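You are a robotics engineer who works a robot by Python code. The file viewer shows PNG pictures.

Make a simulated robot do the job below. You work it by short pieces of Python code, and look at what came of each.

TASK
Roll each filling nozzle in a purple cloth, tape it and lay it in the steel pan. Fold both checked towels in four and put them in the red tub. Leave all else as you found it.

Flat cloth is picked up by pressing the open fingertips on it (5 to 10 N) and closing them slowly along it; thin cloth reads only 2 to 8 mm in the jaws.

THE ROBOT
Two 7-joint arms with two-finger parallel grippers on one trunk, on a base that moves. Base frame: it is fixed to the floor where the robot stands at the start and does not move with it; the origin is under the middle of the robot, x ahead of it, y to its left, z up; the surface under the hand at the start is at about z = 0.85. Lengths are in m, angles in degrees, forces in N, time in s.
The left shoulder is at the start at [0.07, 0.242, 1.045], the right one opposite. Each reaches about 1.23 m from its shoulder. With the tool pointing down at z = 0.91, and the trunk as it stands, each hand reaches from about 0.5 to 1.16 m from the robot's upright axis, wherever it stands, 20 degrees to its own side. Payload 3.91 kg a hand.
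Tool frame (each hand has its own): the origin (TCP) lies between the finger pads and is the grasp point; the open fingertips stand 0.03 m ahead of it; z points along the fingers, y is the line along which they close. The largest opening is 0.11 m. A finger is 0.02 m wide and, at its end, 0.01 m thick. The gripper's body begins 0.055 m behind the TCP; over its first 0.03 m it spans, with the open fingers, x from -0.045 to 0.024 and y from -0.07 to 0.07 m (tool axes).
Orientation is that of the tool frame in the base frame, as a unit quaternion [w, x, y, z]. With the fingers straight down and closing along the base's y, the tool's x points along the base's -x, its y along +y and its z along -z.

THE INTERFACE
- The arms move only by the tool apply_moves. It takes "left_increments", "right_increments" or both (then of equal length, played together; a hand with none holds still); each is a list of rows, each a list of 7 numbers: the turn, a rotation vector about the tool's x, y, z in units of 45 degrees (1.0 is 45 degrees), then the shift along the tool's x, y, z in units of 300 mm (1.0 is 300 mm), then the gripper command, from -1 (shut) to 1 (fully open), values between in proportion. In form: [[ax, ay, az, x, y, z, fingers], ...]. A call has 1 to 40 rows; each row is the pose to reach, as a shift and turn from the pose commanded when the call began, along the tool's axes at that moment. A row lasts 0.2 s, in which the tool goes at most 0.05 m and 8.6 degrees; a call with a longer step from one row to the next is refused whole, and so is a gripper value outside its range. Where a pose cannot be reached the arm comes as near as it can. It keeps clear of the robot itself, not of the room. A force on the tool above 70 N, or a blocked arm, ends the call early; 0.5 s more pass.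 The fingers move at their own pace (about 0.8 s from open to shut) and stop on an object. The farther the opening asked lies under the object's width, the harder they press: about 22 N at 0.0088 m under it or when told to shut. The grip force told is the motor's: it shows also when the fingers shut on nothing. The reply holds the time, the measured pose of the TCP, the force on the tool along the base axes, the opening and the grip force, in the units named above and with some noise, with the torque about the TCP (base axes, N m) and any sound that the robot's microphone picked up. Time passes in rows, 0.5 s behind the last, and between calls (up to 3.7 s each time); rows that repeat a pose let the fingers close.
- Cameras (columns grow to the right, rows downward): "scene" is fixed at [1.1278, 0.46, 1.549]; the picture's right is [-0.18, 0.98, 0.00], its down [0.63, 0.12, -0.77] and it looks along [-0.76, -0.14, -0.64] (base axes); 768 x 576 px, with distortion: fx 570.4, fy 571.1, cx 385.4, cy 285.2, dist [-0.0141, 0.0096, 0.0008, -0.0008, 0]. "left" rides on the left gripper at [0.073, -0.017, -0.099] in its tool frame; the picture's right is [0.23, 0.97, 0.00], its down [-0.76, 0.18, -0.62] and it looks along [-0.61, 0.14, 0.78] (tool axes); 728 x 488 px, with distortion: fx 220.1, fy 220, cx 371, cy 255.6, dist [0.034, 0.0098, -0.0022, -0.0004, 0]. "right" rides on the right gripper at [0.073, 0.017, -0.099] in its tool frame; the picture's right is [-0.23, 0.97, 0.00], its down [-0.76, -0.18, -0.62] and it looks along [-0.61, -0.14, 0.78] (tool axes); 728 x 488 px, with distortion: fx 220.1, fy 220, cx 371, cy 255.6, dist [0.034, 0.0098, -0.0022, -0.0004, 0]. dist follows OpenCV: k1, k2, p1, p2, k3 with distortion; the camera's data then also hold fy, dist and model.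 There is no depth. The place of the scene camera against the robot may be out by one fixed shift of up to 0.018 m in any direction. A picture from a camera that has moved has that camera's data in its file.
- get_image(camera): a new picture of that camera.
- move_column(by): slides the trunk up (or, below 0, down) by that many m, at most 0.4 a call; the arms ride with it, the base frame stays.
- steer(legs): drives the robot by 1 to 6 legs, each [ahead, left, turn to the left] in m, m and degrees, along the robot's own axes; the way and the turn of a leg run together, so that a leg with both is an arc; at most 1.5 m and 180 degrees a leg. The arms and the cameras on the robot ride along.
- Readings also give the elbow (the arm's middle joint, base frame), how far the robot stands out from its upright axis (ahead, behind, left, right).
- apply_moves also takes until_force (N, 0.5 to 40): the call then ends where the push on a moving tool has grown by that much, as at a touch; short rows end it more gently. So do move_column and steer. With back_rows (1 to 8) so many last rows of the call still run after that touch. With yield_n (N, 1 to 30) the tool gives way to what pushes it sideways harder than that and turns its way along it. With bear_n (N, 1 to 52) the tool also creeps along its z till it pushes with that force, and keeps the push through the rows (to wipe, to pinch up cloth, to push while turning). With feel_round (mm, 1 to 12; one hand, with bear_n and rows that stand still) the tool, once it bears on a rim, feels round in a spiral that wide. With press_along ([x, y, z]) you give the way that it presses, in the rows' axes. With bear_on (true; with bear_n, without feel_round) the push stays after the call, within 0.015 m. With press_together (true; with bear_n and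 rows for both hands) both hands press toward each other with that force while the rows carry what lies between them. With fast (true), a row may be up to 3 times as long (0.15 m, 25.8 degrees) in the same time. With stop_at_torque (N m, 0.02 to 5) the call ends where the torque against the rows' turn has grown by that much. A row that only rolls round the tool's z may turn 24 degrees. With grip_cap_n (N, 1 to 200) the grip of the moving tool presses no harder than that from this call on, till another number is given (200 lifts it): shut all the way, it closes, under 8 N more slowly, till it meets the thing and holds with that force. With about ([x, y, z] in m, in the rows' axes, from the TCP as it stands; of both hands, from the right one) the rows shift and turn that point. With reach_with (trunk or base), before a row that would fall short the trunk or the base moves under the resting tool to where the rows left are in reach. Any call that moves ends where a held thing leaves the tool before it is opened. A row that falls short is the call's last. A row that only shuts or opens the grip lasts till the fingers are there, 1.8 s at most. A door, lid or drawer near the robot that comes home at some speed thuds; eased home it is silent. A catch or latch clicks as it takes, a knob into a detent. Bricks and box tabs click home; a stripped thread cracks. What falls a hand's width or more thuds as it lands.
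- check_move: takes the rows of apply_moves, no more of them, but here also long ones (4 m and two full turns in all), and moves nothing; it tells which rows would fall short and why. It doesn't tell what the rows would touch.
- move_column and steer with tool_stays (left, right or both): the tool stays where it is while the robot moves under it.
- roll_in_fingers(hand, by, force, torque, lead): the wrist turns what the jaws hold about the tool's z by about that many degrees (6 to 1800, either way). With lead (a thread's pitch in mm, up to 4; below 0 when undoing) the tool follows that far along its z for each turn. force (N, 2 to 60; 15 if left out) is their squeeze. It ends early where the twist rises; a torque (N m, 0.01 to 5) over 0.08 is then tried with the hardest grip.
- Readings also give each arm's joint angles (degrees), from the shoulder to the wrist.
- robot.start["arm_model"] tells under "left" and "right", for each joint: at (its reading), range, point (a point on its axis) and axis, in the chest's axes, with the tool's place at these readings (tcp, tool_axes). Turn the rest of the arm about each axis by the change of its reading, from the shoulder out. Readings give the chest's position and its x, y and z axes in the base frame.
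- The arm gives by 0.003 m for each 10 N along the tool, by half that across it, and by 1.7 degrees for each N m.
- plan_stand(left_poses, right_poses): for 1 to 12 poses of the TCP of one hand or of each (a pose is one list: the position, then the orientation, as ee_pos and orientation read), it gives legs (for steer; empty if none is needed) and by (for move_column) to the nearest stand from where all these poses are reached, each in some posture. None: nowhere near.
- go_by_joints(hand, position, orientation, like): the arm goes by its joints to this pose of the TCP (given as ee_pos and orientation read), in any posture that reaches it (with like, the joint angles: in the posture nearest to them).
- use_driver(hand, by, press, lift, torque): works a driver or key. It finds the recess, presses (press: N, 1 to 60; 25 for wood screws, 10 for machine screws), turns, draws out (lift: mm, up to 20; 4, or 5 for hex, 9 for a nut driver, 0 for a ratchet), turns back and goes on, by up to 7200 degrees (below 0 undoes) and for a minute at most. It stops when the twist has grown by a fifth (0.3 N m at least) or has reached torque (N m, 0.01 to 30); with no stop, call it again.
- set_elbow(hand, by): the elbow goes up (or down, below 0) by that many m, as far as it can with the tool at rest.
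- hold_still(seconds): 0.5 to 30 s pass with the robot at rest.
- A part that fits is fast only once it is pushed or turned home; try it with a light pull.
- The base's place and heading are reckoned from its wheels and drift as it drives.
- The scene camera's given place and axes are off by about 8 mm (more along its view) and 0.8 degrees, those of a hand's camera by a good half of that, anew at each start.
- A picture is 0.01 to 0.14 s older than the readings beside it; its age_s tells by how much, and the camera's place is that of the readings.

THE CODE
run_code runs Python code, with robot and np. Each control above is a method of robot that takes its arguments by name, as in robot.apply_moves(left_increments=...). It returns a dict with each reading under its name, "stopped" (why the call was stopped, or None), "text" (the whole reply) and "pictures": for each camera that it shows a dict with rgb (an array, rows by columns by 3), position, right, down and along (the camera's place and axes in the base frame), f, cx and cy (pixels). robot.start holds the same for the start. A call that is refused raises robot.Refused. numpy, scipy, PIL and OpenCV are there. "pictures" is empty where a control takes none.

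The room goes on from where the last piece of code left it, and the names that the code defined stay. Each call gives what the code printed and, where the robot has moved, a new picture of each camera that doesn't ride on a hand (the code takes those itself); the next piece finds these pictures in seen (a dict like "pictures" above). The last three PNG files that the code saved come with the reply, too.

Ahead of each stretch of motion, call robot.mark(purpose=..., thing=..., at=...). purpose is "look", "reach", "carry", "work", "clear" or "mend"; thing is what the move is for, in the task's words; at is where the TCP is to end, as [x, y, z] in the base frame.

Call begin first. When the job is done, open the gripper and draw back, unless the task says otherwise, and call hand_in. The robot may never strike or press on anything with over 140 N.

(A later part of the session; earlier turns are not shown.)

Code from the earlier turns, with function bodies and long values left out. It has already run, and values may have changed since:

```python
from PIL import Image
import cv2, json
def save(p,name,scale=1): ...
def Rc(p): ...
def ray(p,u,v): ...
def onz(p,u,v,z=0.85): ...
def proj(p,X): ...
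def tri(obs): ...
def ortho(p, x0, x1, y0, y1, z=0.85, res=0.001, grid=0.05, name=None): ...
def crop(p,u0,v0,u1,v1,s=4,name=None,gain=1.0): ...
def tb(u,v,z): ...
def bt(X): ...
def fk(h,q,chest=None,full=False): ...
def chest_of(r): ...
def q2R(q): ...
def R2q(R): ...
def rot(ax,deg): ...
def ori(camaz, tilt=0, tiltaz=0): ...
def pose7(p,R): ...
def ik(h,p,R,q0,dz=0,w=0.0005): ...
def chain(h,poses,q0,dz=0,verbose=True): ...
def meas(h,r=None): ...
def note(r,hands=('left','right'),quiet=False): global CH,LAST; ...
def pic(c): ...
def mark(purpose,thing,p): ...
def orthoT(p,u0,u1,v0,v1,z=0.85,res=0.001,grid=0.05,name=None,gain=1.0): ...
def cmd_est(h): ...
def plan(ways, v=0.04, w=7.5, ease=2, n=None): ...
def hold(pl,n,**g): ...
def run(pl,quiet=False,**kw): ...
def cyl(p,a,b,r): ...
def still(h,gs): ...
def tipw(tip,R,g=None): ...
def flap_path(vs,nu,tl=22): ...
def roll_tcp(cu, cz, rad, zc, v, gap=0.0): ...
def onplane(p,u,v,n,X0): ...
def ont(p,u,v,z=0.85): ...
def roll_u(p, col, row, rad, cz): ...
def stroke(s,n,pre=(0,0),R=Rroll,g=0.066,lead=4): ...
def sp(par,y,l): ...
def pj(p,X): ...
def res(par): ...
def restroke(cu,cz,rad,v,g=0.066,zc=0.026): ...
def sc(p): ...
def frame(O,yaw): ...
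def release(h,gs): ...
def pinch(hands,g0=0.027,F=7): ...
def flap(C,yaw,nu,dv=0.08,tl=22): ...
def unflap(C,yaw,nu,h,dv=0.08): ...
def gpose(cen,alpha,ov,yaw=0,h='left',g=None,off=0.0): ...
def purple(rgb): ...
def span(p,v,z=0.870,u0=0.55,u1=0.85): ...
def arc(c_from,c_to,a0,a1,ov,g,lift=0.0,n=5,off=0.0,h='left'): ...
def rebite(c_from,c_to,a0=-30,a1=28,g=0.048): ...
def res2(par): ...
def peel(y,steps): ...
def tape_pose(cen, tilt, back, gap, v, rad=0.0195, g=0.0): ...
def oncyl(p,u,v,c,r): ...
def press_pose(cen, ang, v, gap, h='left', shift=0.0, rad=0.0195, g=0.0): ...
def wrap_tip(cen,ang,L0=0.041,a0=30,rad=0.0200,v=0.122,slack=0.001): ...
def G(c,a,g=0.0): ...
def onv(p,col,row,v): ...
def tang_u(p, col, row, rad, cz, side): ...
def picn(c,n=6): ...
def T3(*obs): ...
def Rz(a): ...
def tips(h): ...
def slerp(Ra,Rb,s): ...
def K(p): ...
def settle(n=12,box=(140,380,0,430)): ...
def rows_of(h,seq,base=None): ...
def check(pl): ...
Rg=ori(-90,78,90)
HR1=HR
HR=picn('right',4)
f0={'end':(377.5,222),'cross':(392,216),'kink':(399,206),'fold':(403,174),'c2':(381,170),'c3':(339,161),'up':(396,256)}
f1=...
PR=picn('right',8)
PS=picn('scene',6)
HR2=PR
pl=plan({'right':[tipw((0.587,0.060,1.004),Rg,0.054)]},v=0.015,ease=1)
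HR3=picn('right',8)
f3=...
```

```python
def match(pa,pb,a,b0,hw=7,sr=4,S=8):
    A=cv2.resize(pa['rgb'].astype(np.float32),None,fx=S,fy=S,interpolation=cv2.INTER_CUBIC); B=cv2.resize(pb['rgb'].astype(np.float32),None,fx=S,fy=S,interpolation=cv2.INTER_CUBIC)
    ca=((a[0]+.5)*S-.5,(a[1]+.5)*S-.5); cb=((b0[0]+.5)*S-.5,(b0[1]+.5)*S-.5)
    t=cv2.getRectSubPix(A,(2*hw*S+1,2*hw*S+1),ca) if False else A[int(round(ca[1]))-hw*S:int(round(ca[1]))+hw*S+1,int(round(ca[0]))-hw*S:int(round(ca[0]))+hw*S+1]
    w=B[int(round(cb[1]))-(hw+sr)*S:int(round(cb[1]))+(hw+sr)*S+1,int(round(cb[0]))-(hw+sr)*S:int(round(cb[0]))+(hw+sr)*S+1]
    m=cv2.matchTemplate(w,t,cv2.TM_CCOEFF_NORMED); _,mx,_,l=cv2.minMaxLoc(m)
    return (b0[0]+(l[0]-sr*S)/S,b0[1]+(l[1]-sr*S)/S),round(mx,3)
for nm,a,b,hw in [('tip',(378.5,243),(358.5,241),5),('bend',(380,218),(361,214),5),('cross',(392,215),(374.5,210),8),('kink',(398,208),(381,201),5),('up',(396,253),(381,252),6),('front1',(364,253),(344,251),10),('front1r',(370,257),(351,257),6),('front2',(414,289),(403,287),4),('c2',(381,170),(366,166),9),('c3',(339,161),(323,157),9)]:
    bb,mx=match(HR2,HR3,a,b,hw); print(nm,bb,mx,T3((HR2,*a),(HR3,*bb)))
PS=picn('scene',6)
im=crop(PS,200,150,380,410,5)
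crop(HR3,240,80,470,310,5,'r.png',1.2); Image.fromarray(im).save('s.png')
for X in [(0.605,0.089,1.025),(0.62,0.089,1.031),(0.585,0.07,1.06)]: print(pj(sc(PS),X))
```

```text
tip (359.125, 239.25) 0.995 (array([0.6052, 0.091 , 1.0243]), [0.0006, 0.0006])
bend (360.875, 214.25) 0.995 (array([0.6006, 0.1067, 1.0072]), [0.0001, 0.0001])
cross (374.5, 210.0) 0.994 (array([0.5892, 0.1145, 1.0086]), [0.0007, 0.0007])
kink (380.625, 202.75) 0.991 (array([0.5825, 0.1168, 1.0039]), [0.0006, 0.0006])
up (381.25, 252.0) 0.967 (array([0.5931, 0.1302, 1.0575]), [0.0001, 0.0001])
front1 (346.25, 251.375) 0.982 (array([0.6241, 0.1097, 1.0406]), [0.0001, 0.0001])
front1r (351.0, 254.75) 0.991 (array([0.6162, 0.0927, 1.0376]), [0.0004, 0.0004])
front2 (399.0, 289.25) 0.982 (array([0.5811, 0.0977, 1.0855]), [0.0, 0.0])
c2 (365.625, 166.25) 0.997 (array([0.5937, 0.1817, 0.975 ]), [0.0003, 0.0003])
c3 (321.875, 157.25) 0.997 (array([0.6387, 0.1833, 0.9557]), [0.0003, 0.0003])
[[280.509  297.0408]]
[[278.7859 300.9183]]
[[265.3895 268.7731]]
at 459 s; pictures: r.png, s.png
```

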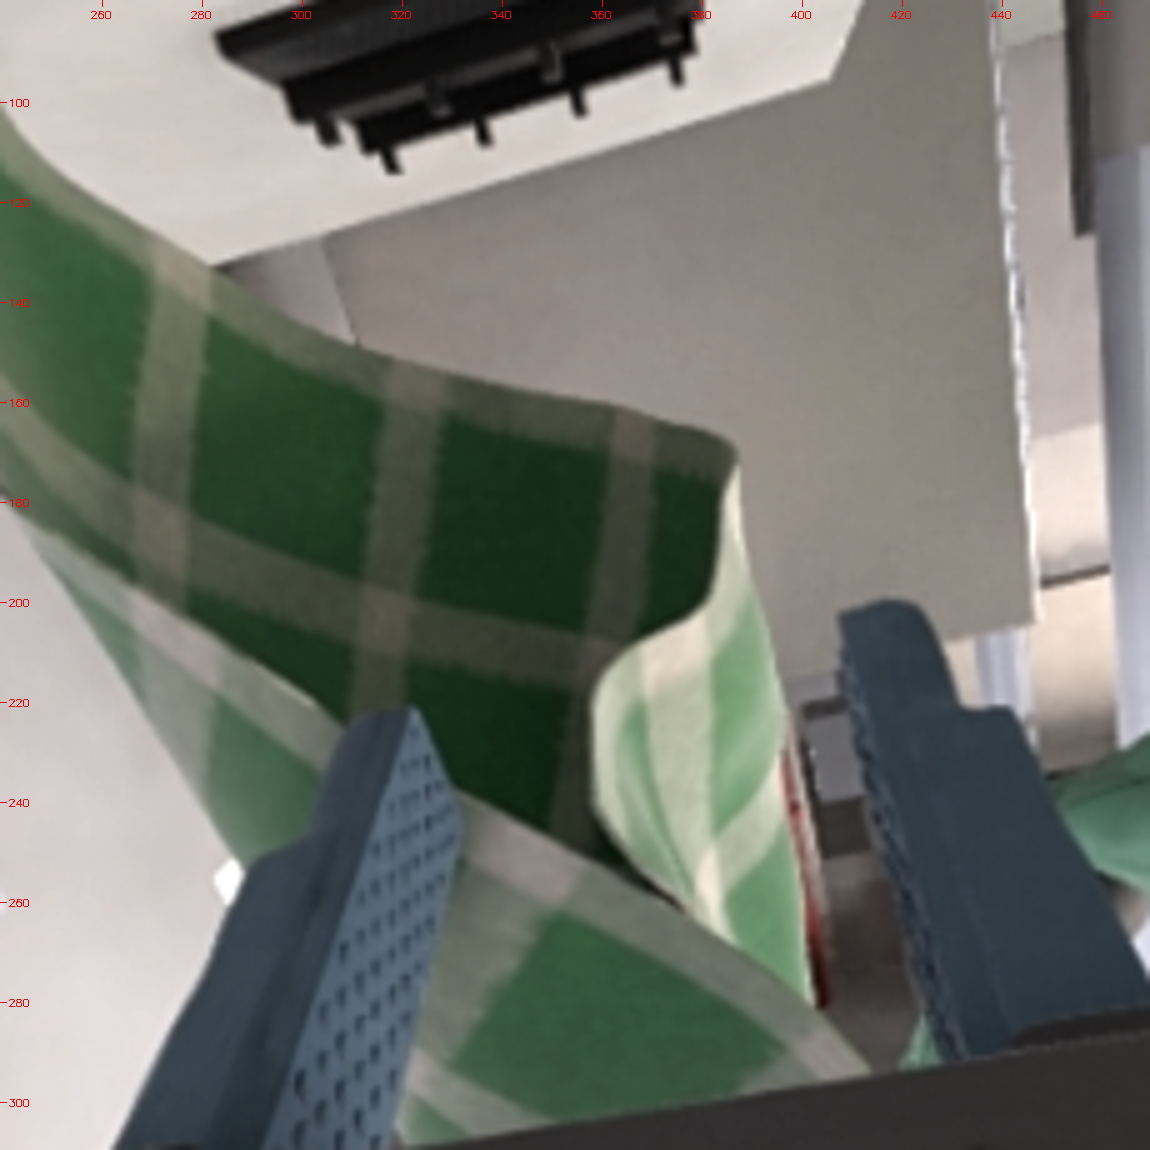

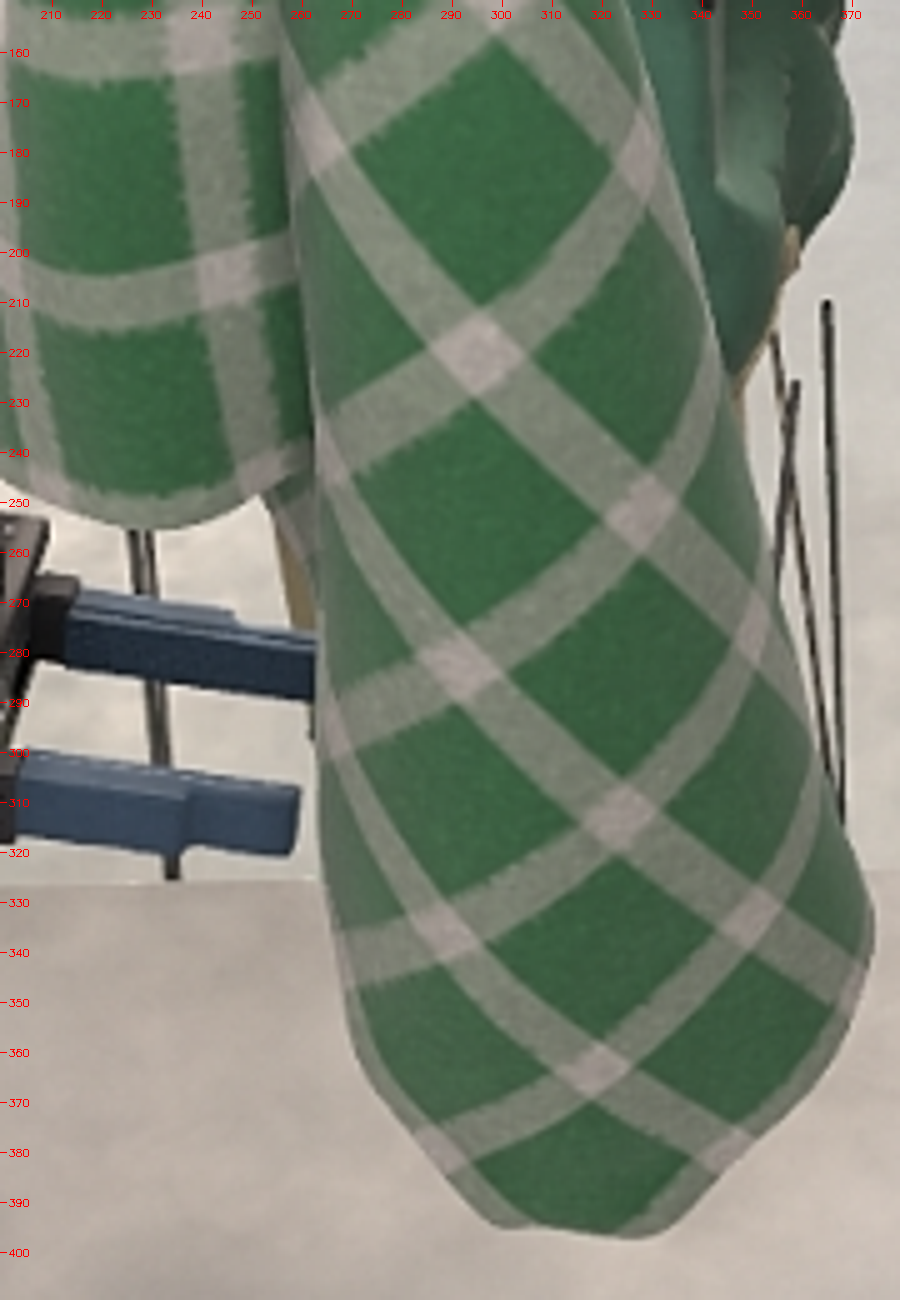

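```python
mark('reach','green checked towel, second corner',tb(0.598,0.083,1.021))
pl=plan({'right':[tipw((0.596,0.085,1.011),Rg,0.032),tipw((0.598,0.112,1.014),Rg,0.030)]},v=0.014,ease=1)
r=run(pl)
HR4=picn('right',8); print(tips('right'))
crop(HR4,300,150,440,310,7,'r.png',1.3)
```

```text
t 460.7 stopped: None
  right uvz [0.5974 0.083  1.0207] F(uvz) [ 0.2 -0.6 -0.6] w 0.0311 gf 0.1 q [ 86.  45. -83. 124. -57.  20. 146.]
   ["right joints allow a turn about the tool's z of: [140.0, -330.0]"]
[0.5974 0.1123 1.0143]
at 462 s; pictures: scene, r.png
```

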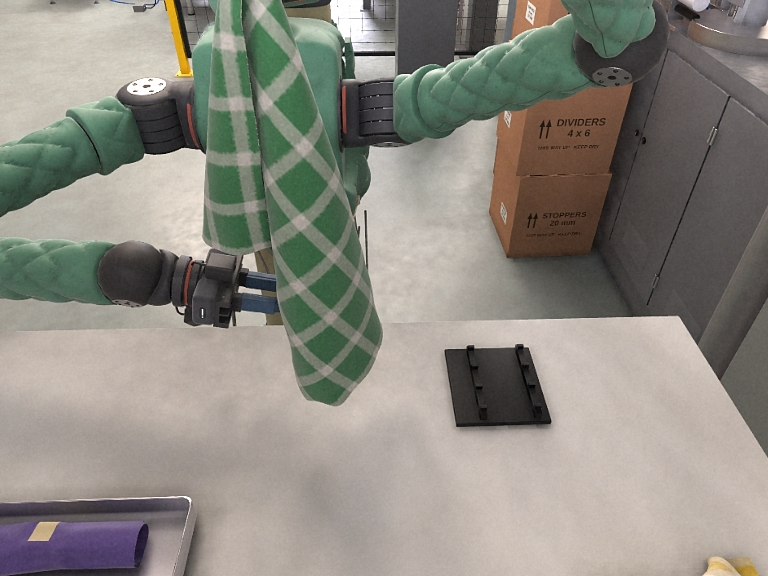

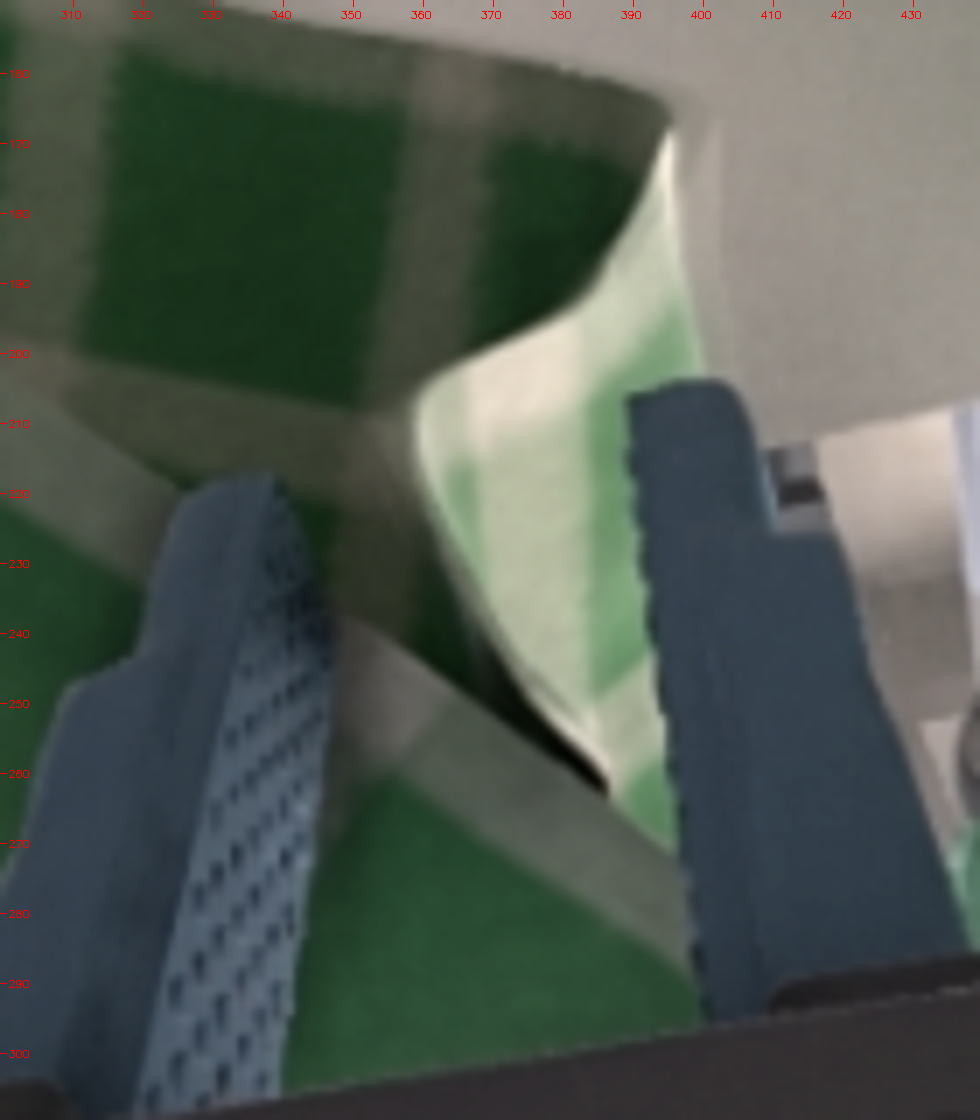

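```python
PS=settle()
HR4=picn('right',8)
crop(HR4,300,150,440,310,7,'r.png',1.3); save(HR4,'r2.png',2)
p_,R_=meas('right')
for dz in (0.03,0.01):
  for dx in (-0.01,0.01):
    print(dz,dx,pj(HR4,bt(p_+R_@np.array([dx,0,dz]))))
```

```text
460.7 0; 0.03 -0.01 [[375.7179 237.4782]]
0.03 0.01 [[369.0867 212.2085]]
0.01 -0.01 [[376.226  255.2748]]
0.01 0.01 [[368.8299 228.6634]]
at 462 s; pictures: r.png, r2.png
```

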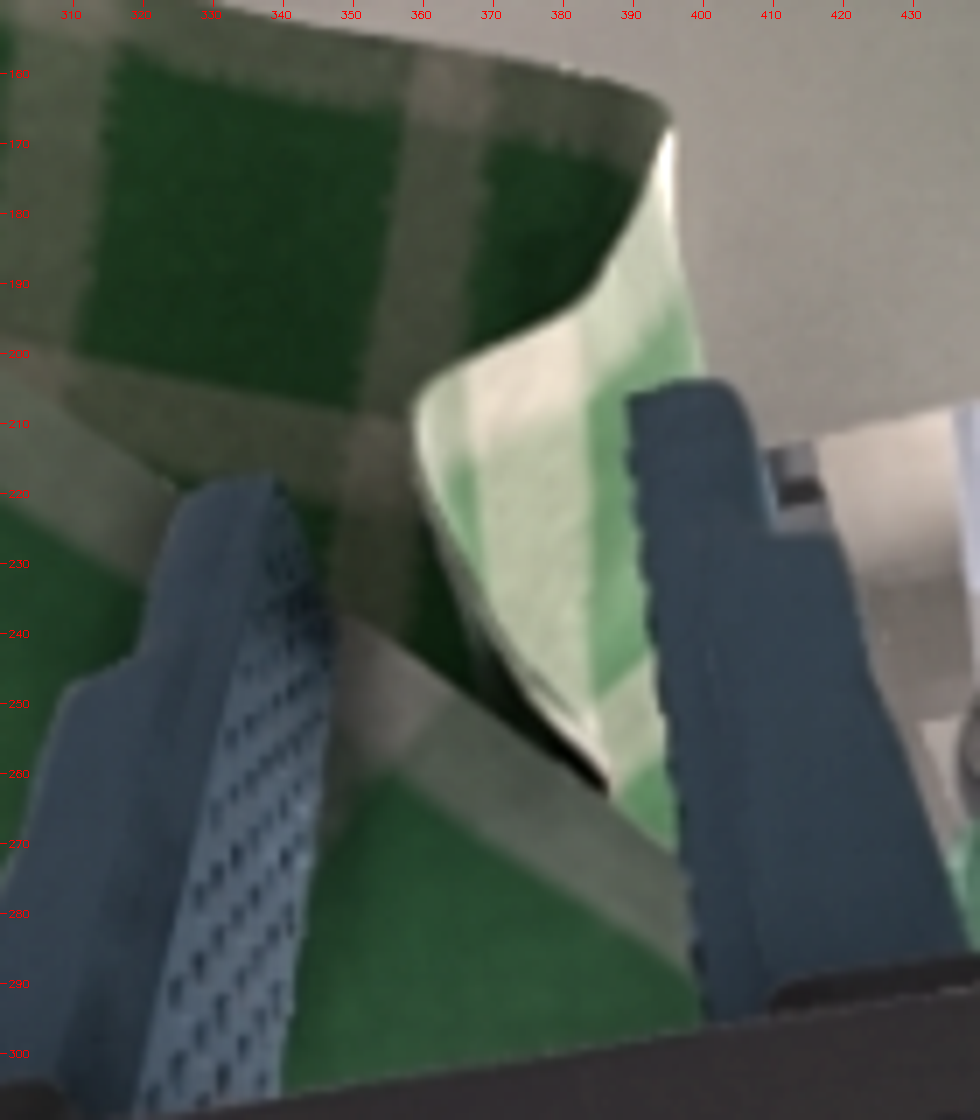

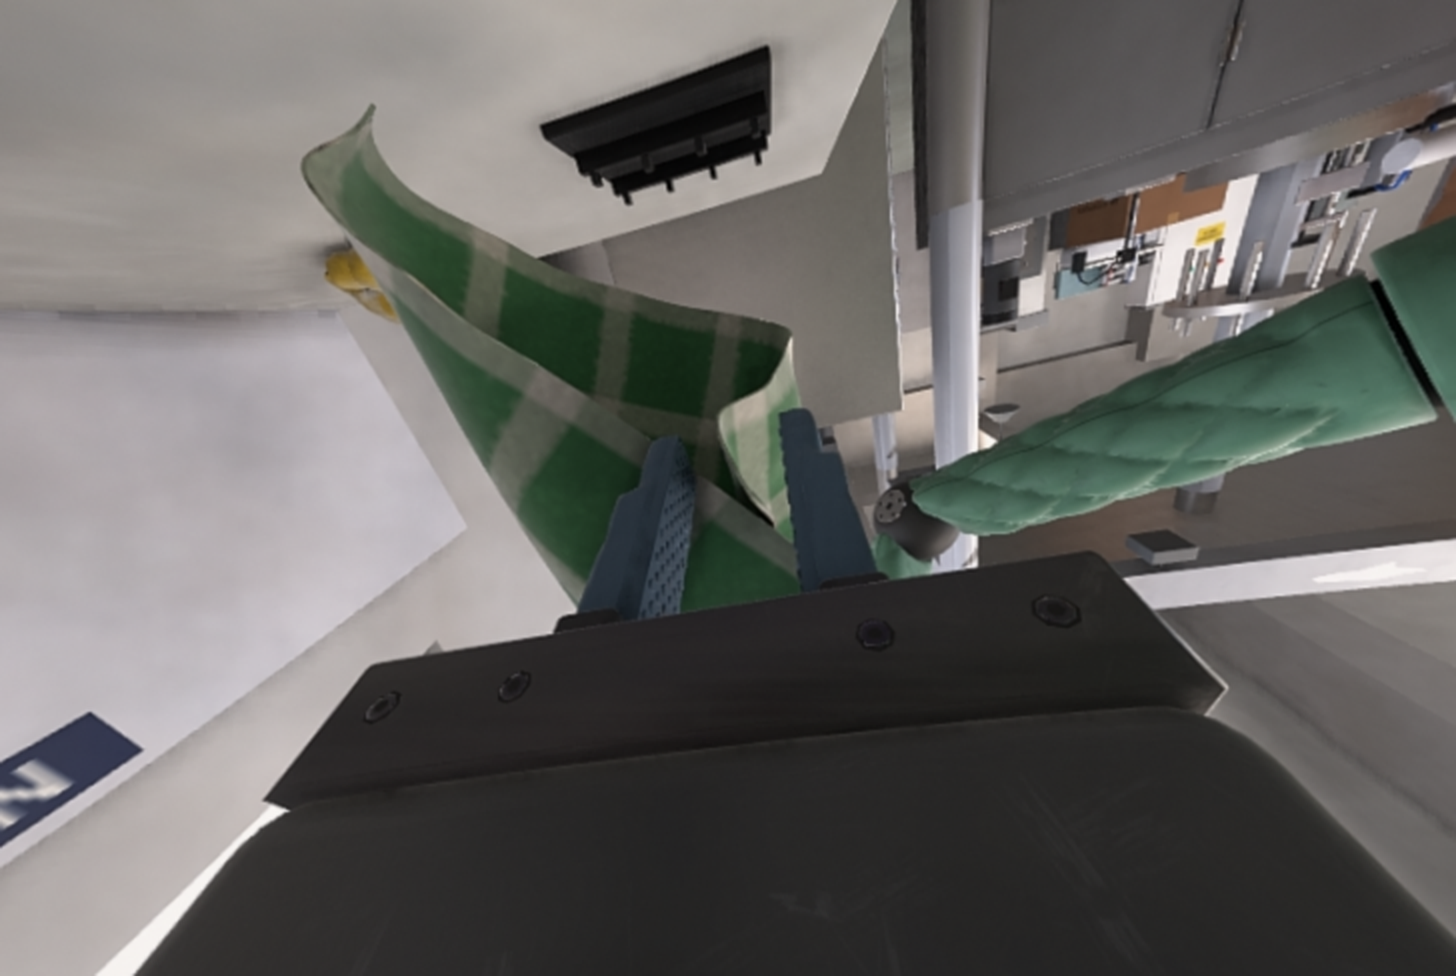

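```python
crop(HR4,345,185,405,275,16,'r.png',1.6)
print(bt(HR4['position']))
for dv in (0,0.01,0.02):
    print(dv,[np.round(pj(HR4,np.array(X)+[0,dv,0])[0],1) for X in [(0.6052,0.091,1.0243),(0.6006,0.1067,1.0072),(0.5892,0.1145,1.0086),(0.5931,0.1302,1.0575),(0.6162,0.0927,1.0376),(0.5937,0.1817,0.975)]])
for nm,c in [('cross',(375,203)),('up',(385,255)),('c2',(364,162)),('front',(360,255))]:
    print(nm,[np.round(onv(HR4,*c,v),4) for v in (0.11,0.12,0.13,0.14,0.15,0.2)])
PS=picn('scene',6); crop(PS,200,150,390,410,5,'s.png')
PL=picn('left',6); crop(PL,120,10,420,260,4,'l.png',0.9)
```

```text
[ 0.5814 -0.0289  0.9686]
0 [array([362.2, 254.6]), array([364.8, 218.7]), array([382.8, 213.8]), array([389.8, 266.2]), array([350.8, 274.4]), array([370. , 155.8])]
0.01 [array([363.4, 247.8]), array([365.8, 214.3]), array([382.8, 209.8]), array([389.4, 260.6]), array([352.7, 266.8]), array([370.5, 155.3])]
0.02 [array([364.5, 241.7]), array([366.8, 210.4]), array([382.8, 206.3]), array([389.1, 255.4]), array([354.3, 260.1]), array([371. , 154.8])]
cross [array([0.5924, 0.11  , 0.9996]), array([0.5932, 0.12  , 1.0018]), array([0.594, 0.13 , 1.004]), array([0.5948, 0.14  , 1.0063]), array([0.5956, 0.15  , 1.0085]), array([0.5995, 0.2   , 1.0196])]
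up [array([0.5933, 0.11  , 1.0366]), array([0.5941, 0.12  , 1.0415]), array([0.595 , 0.13  , 1.0464]), array([0.5958, 0.14  , 1.0513]), array([0.5967, 0.15  , 1.0562]), array([0.6009, 0.2   , 1.0807])]
c2 [array([0.5936, 0.11  , 0.9752]), array([0.5945, 0.12  , 0.9757]), array([0.5954, 0.13  , 0.9762]), array([0.5963, 0.14  , 0.9766]), array([0.5971, 0.15  , 0.9771]), array([0.6015, 0.2   , 0.9795])]
front [array([0.6106, 0.11  , 1.0332]), array([0.6127, 0.12  , 1.0378]), array([0.6147, 0.13  , 1.0424]), array([0.6168, 0.14  , 1.0471]), array([0.6189, 0.15  , 1.0517]), array([0.6294, 0.2   , 1.075 ])]
at 462 s; pictures: r.png, s.png, l.png
```

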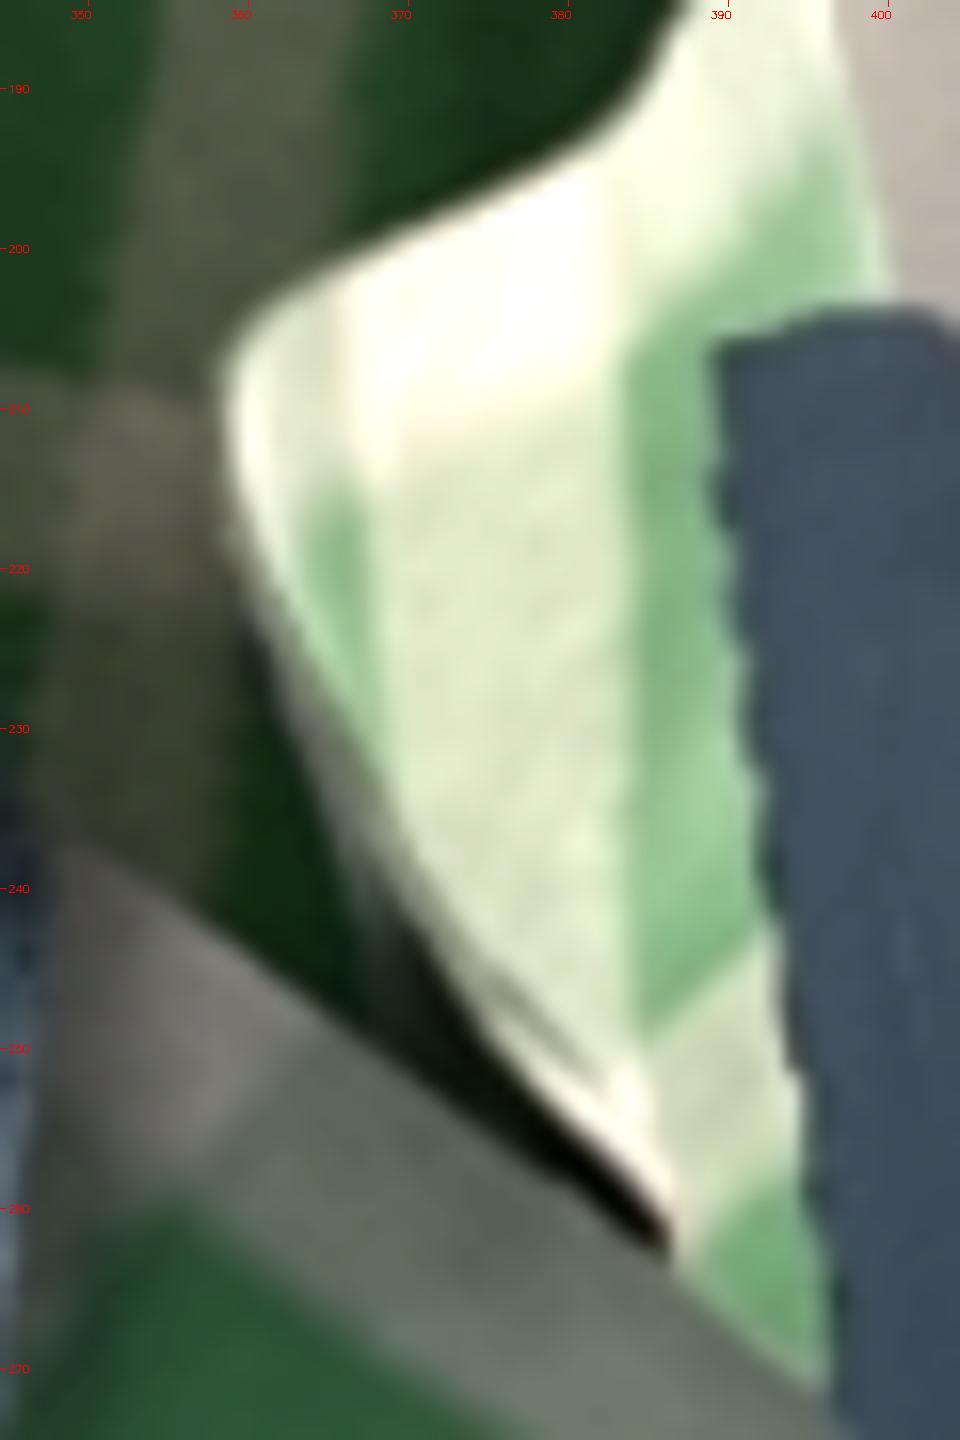

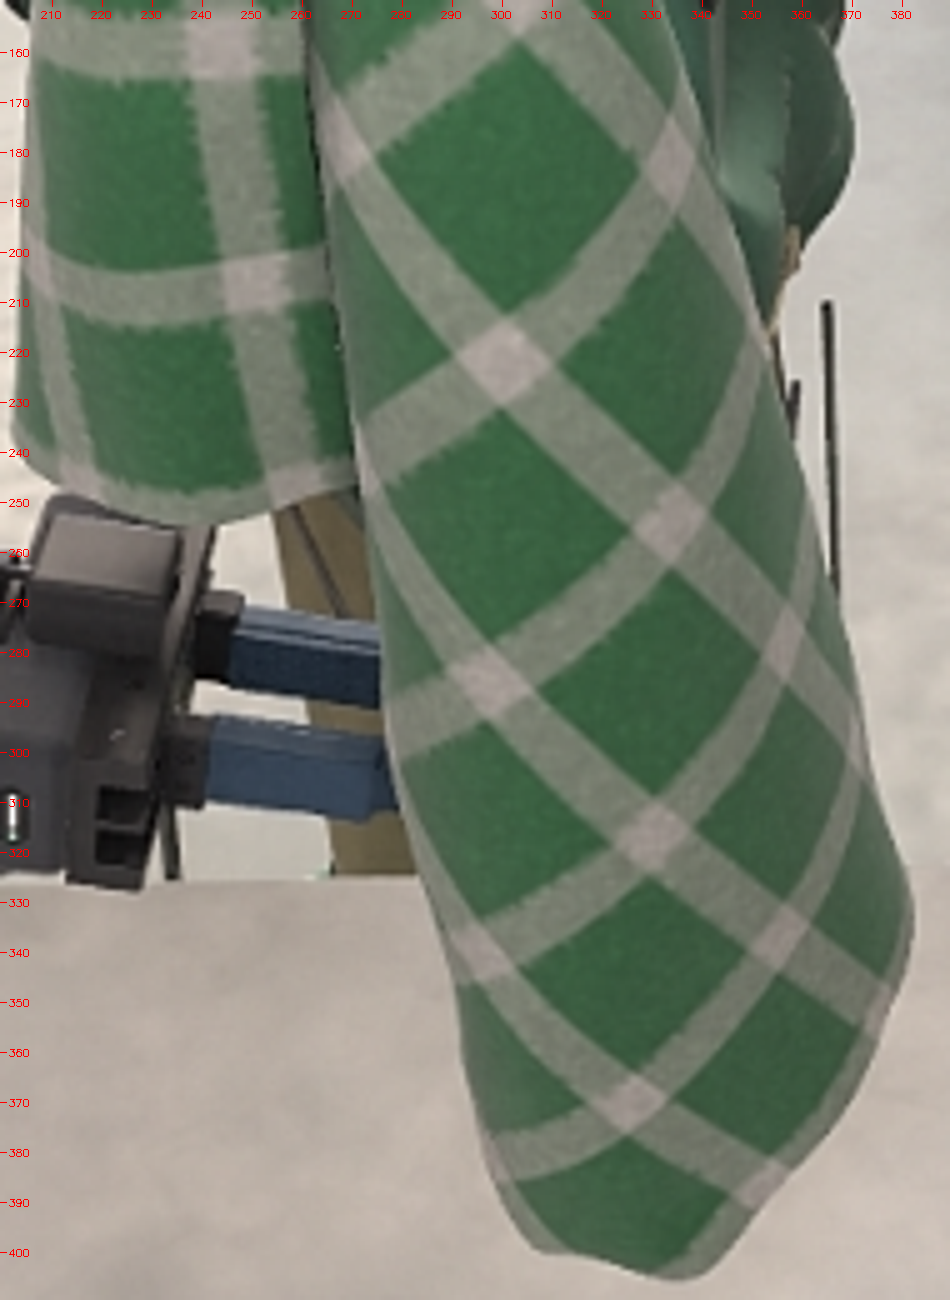

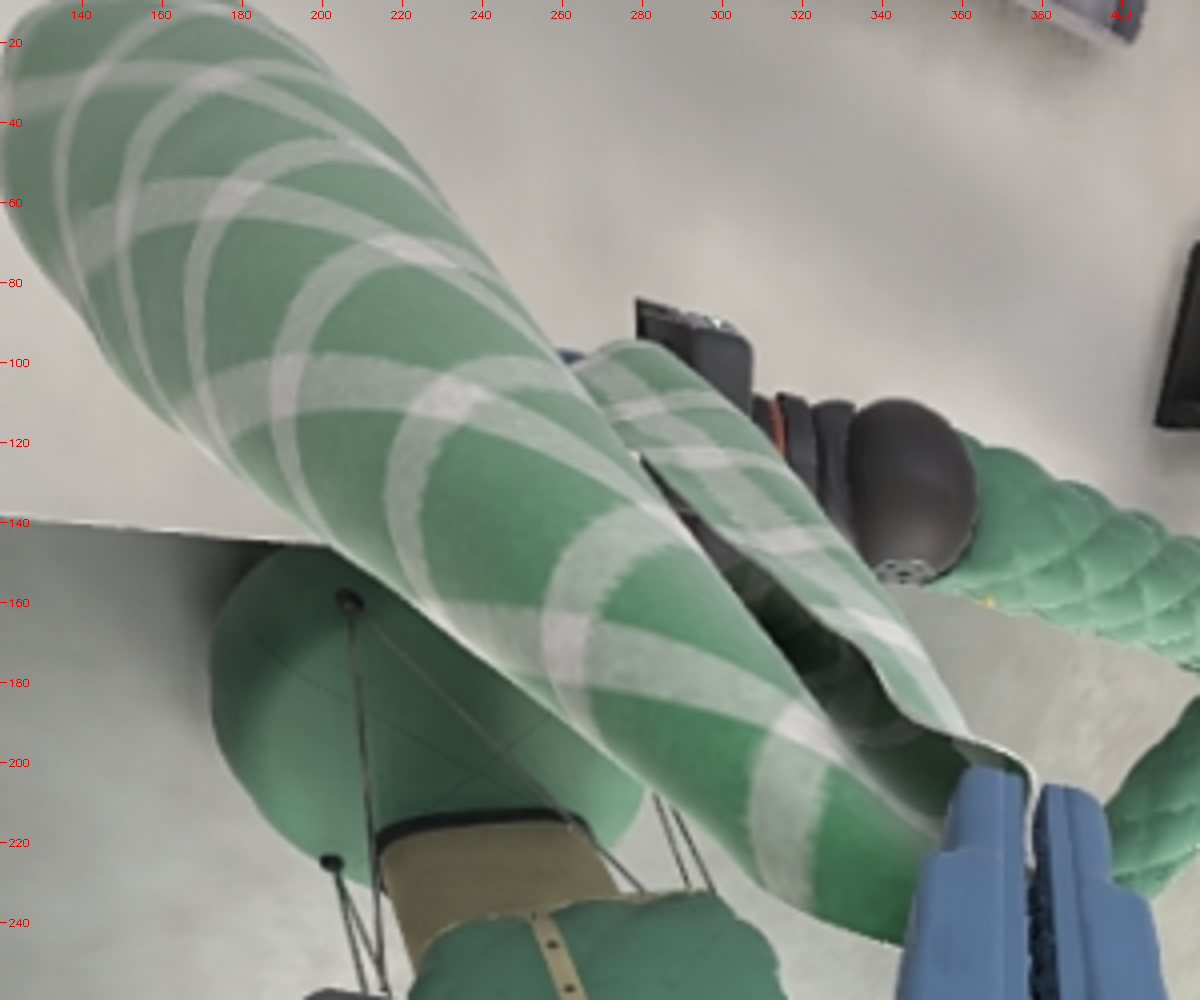

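```python
mark('mend','green checked towel, second corner',tb(0.598,0.080,1.003))
pl=plan({'right':[tipw((0.597,0.108,0.996),Rg,0.030)]},v=0.008,ease=1)
r=run(pl)
PS=settle()
HR5=picn('right',8); print(tips('right'))
crop(HR5,300,150,440,310,7,'r.png',1.3)
```

```text
t 463.1 stopped: None
  right uvz [0.5968 0.0782 1.0015] F(uvz) [ 0.3 -0.5 -0.6] w 0.0311 gf 0.1 q [ 84.  45. -84. 124. -58.  19. 144.]
   ["right joints allow a turn about the tool's z of: [140.0, -330.0]"]
463.1 6936; 463.1 1187; 463.1 1457; 463.1 373; 463.1 0; [0.5969 0.1076 0.9954]
at 465 s; pictures: scene, r.png
```

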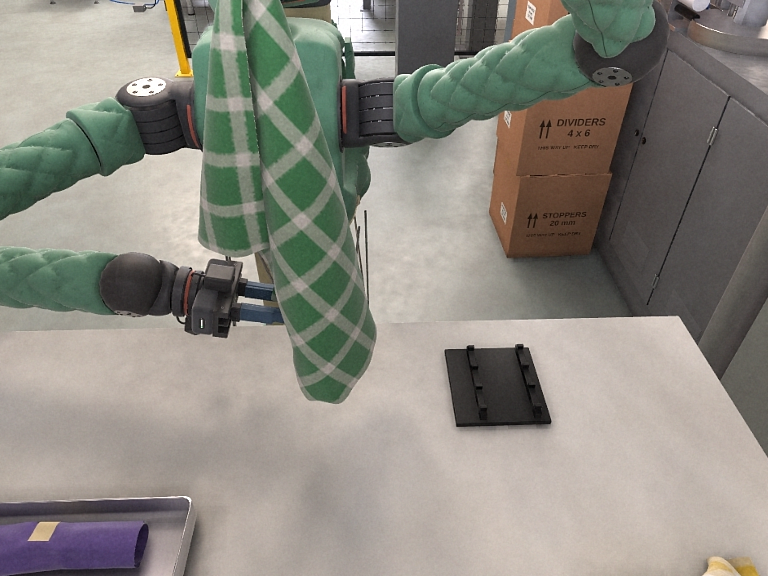

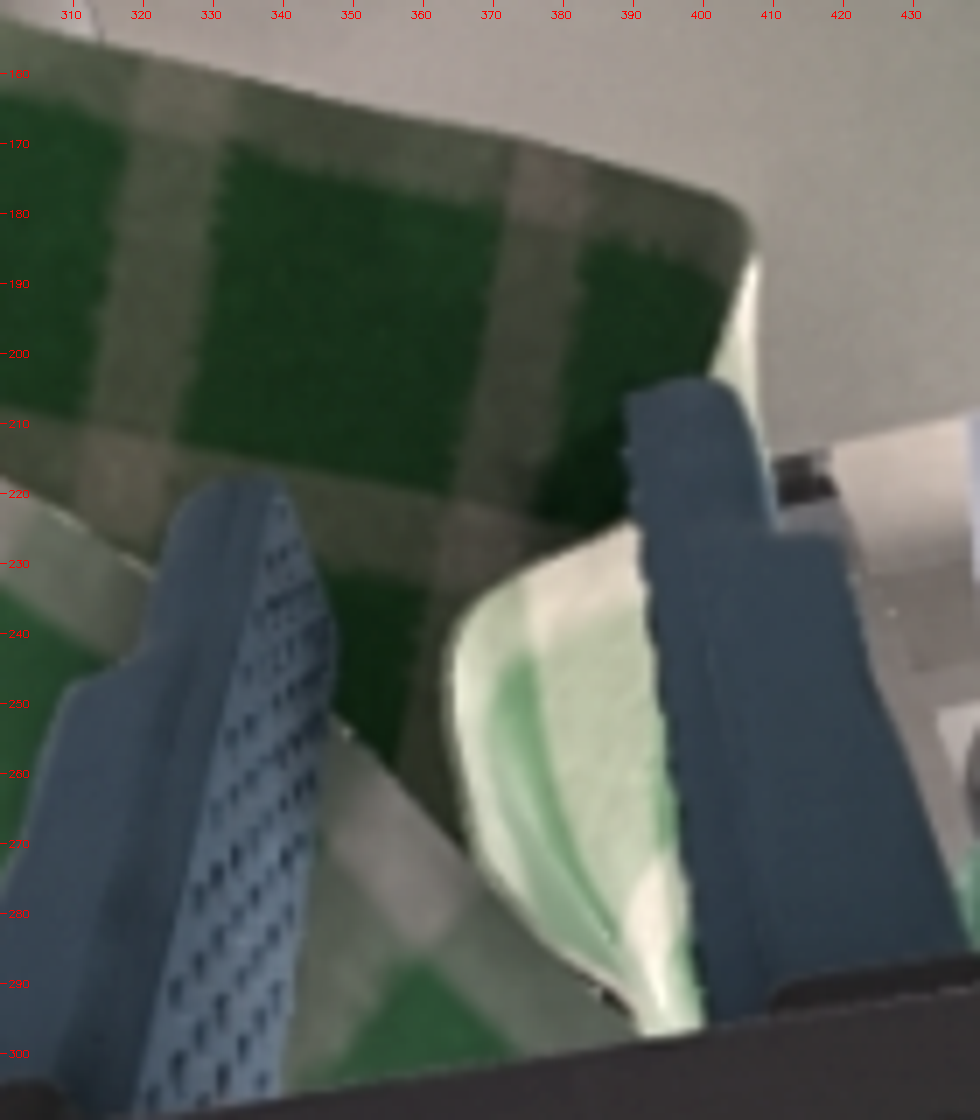

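```python
print(bt(HR5['position']))
for dv in (0,0.005,0.01,0.02):
    print(dv,[np.round(pj(HR5,np.array(X)+[0,dv,0])[0],1) for X in [(0.6052,0.091,1.0243),(0.6006,0.1067,1.0072),(0.5892,0.1145,1.0086),(0.5931,0.1302,1.0575),(0.6162,0.0927,1.0376),(0.5937,0.1817,0.975)]])
for nm,c in [('tip',(366.5,270)),('bend',(366,238)),('cross',(384,233)),('up',(393,282)),('front',(360,284)),('frontedge',(348,253)),('frontedge2',(365,268))]:
    print(nm,[np.round(onv(HR5,*c,v),4) for v in (0.09,0.10,0.11,0.12,0.13)])
```

```text
[ 0.5795 -0.033   0.9489]
0 [array([368.4, 276.1]), array([370.6, 242.3]), array([387. , 236.7]), array([393.1, 281.2]), array([357.7, 292.9]), array([374.4, 176.7])]
0.005 [array([368.8, 272.2]), array([371. , 239.5]), array([387. , 234.2]), array([392.9, 278.1]), array([358.4, 288.8]), array([374.6, 175.9])]
0.01 [array([369.3, 268.5]), array([371.3, 236.8]), array([386.9, 231.7]), array([392.7, 275.1]), array([359.1, 284.8]), array([374.8, 175.2])]
0.02 [array([370. , 261.7]), array([372. , 231.9]), array([386.7, 227.2]), array([392.3, 269.6]), array([360.4, 277.5]), array([375.2, 173.8])]
tip [array([0.6051, 0.09  , 1.0189]), array([0.6072, 0.1   , 1.0246]), array([0.6093, 0.11  , 1.0303]), array([0.6114, 0.12  , 1.036 ]), array([0.6134, 0.13  , 1.0417])]
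bend [array([0.6002, 0.09  , 0.9969]), array([0.6018, 0.1   , 1.0008]), array([0.6035, 0.11  , 1.0047]), array([0.6052, 0.12  , 1.0086]), array([0.6069, 0.13  , 1.0125])]
cross [array([0.5889, 0.09  , 0.996 ]), array([0.5897, 0.1   , 0.9998]), array([0.5904, 0.11  , 1.0036]), array([0.5912, 0.12  , 1.0075]), array([0.5919, 0.13  , 1.0113])]
up [array([0.5899, 0.09  , 1.0314]), array([0.5907, 0.1   , 1.0381]), array([0.5916, 0.11  , 1.0448]), array([0.5924, 0.12  , 1.0515]), array([0.5933, 0.13  , 1.0582])]
front [array([0.612 , 0.09  , 1.0288]), array([0.6146, 0.1   , 1.0353]), array([0.6173, 0.11  , 1.0418]), array([0.6199, 0.12  , 1.0483]), array([0.6226, 0.13  , 1.0547])]
frontedge [array([0.6137, 0.09  , 1.0045]), array([0.6164, 0.1   , 1.0091]), array([0.6192, 0.11  , 1.0136]), array([0.622 , 0.12  , 1.0181]), array([0.6248, 0.13  , 1.0226])]
frontedge2 [array([0.6057, 0.09  , 1.0172]), array([0.6079, 0.1   , 1.0228]), array([0.61  , 0.11  , 1.0284]), array([0.6121, 0.12  , 1.0339]), array([0.6142, 0.13  , 1.0395])]
at 465 s; pictures: none, as the robot has not moved
```

```python
mark('reach','green checked towel, second corner',tb(0.599,0.086,1.020))
pl=plan({'right':[tipw((0.5985,0.115,1.0145),Rg,0.030)]},v=0.008,ease=1)
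r=run(pl)
PS=settle()
HR6=picn('right',8); print(tips('right'))
crop(HR6,300,150,440,310,7,'r.png',1.3)
```

```text
t 466.1 stopped: None
  right uvz [0.5993 0.0862 1.0209] F(uvz) [ 0.2 -0.8 -1. ] w 0.0311 gf 0.1 q [ 86.  44. -83. 123. -57.  20. 145.]
   ["right joints allow a turn about the tool's z of: [140.0, -330.0]"]
466.1 1231; 466.1 2; [0.5992 0.1156 1.0148]
at 467 s; pictures: scene, r.png
```

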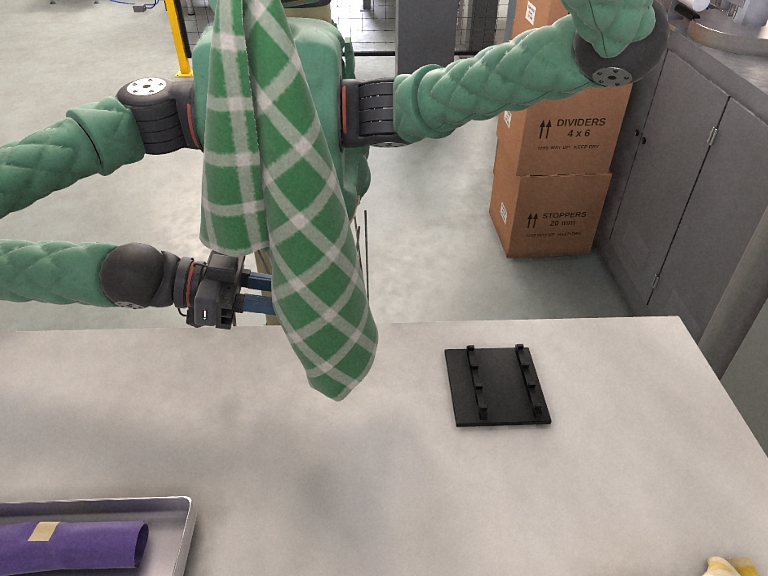

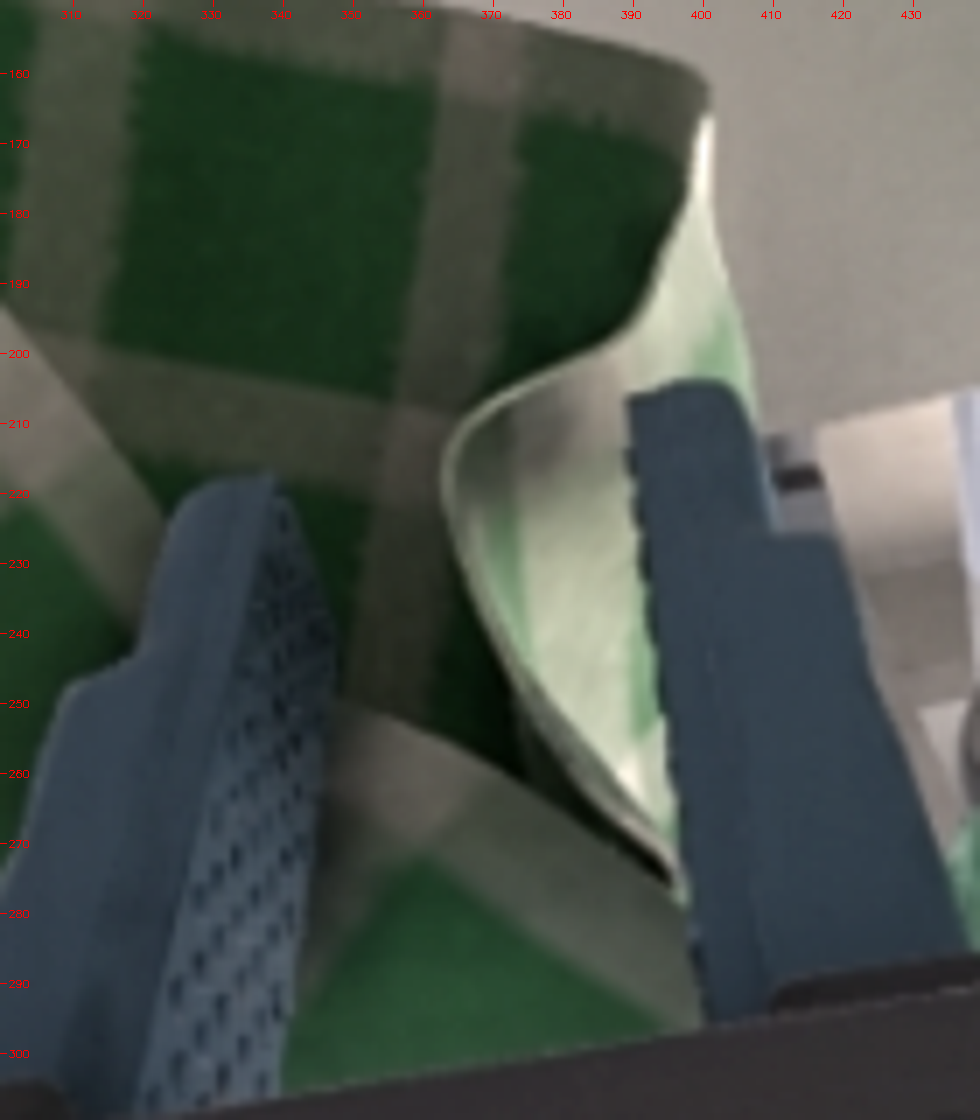

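```python
mark('reach','green checked towel, second corner',tb(0.599,0.089,1.023))
pl=plan({'right':[tipw((0.599,0.1185,1.017),Rg,0.015)]},v=0.004,ease=0)
hold(pl,3,right=0.0)
r=run(pl)
HR7=picn('right',8); print(tips('right'))
crop(HR7,300,150,440,310,7,'r.png',1.3)
```

```text
t 468.0 stopped: None
  right uvz [0.5982 0.0885 1.0231] F(uvz) [ 0.2 -0.8 -0.8] w 0.002 gf 22.1 q [ 87.  44. -85. 124. -58.  19. 147.]
   ["right joints allow a turn about the tool's z of: [140.0, -330.0]"]
[0.5984 0.1178 1.0167]
at 470 s; pictures: scene, r.png
```

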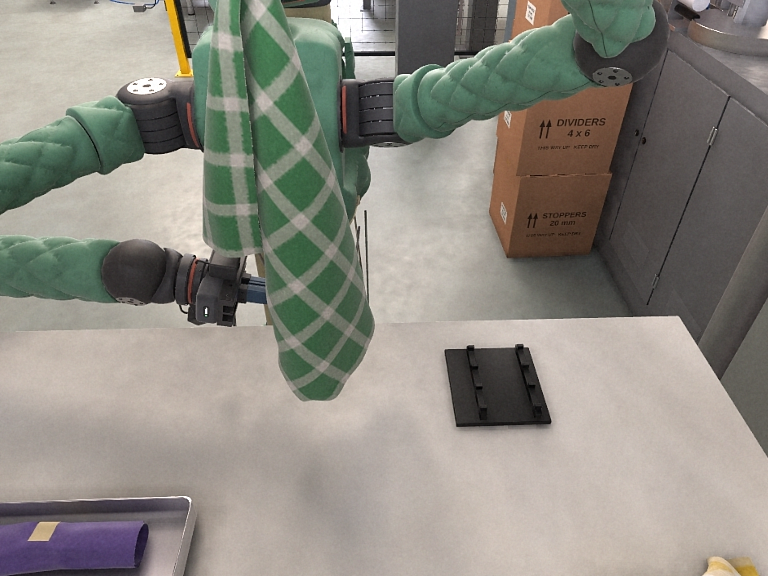

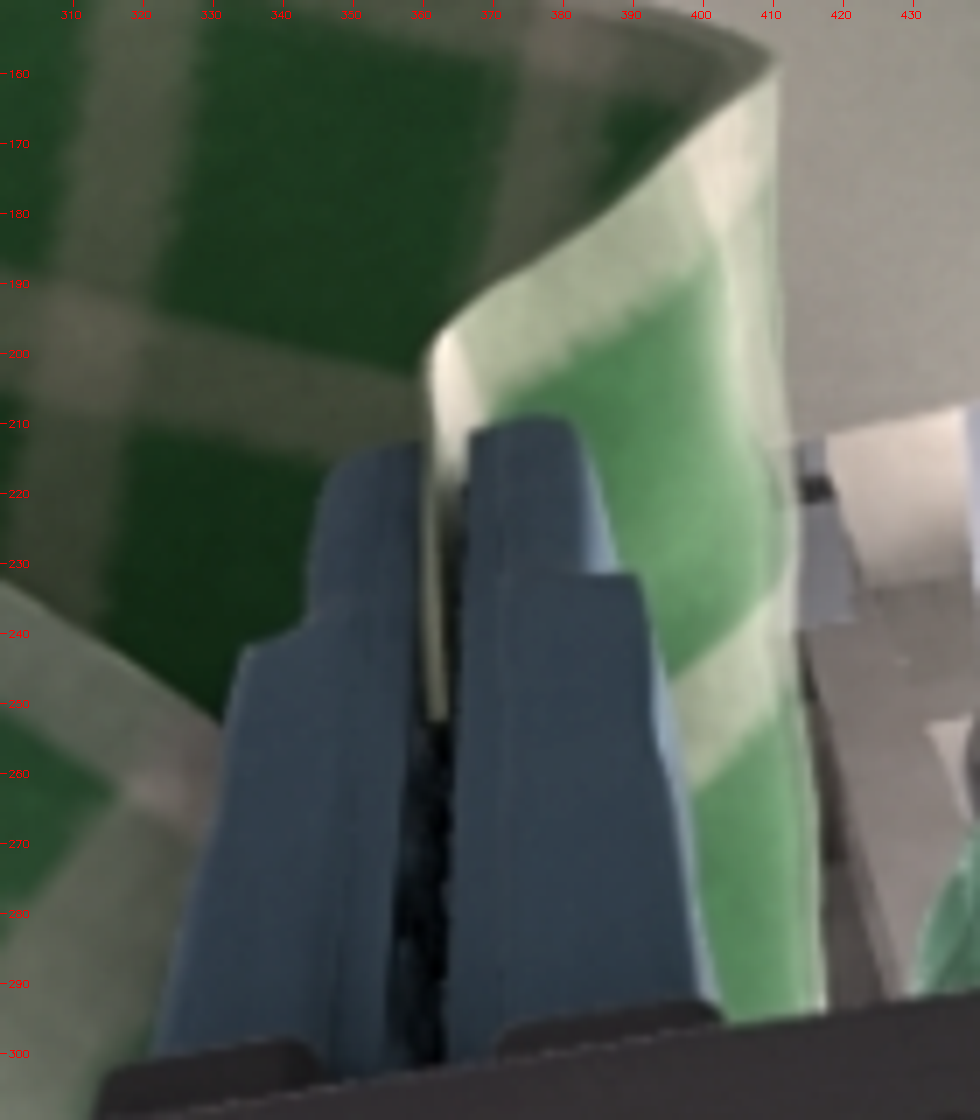

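```python
Ls=[(0.655,0.11,1.452),(0.675,0.15,1.45),(0.645,0.19,1.40),(0.595,0.205,1.32),(0.57,0.205,1.26)]
Rs_=[(0.545,0.10,1.025),(0.505,0.01,1.07),(0.51,-0.15,1.15),(0.545,-0.235,1.225),(0.57,-0.26,1.26)]
LR=[ori(5,35,-85),ori(32,32,-58),ori(65,26,-25),ori(84,22,-6),ori(90,20,0)]
RR=[ori(-90,76,90),ori(-95,64,80),ori(-97,42,62),ori(-92,24,30),ori(-90,20,0)]
print([round(float(np.linalg.norm(np.array(a)-b)),3) for a,b in zip(Ls,Rs_)])
pl=plan({'left':[tipw(a,R) for a,R in zip(Ls,LR)],'right':[tipw(a,R) for a,R in zip(Rs_,RR)]},v=[0.018,0.028,0.03,0.03,0.025],w=6)
ds=[np.linalg.norm((a[0]+0.03*bt(a[1][:,2]))-(b[0]+0.03*bt(b[1][:,2]))) for a,b in zip(pl['left'],pl['right'])]
print(np.round(ds,3)); ok=check(pl)
```

```text
[0.441, 0.439, 0.443, 0.453, 0.465]
[0.437 0.438 0.44  0.441 0.441 0.44  0.44  0.439 0.439 0.438 0.437 0.437 0.438 0.44  0.443 0.445 0.446 0.448 0.452 0.455 0.46  0.463 0.465]
23 rows; every row is in reach
at 470 s; pictures: scene
```

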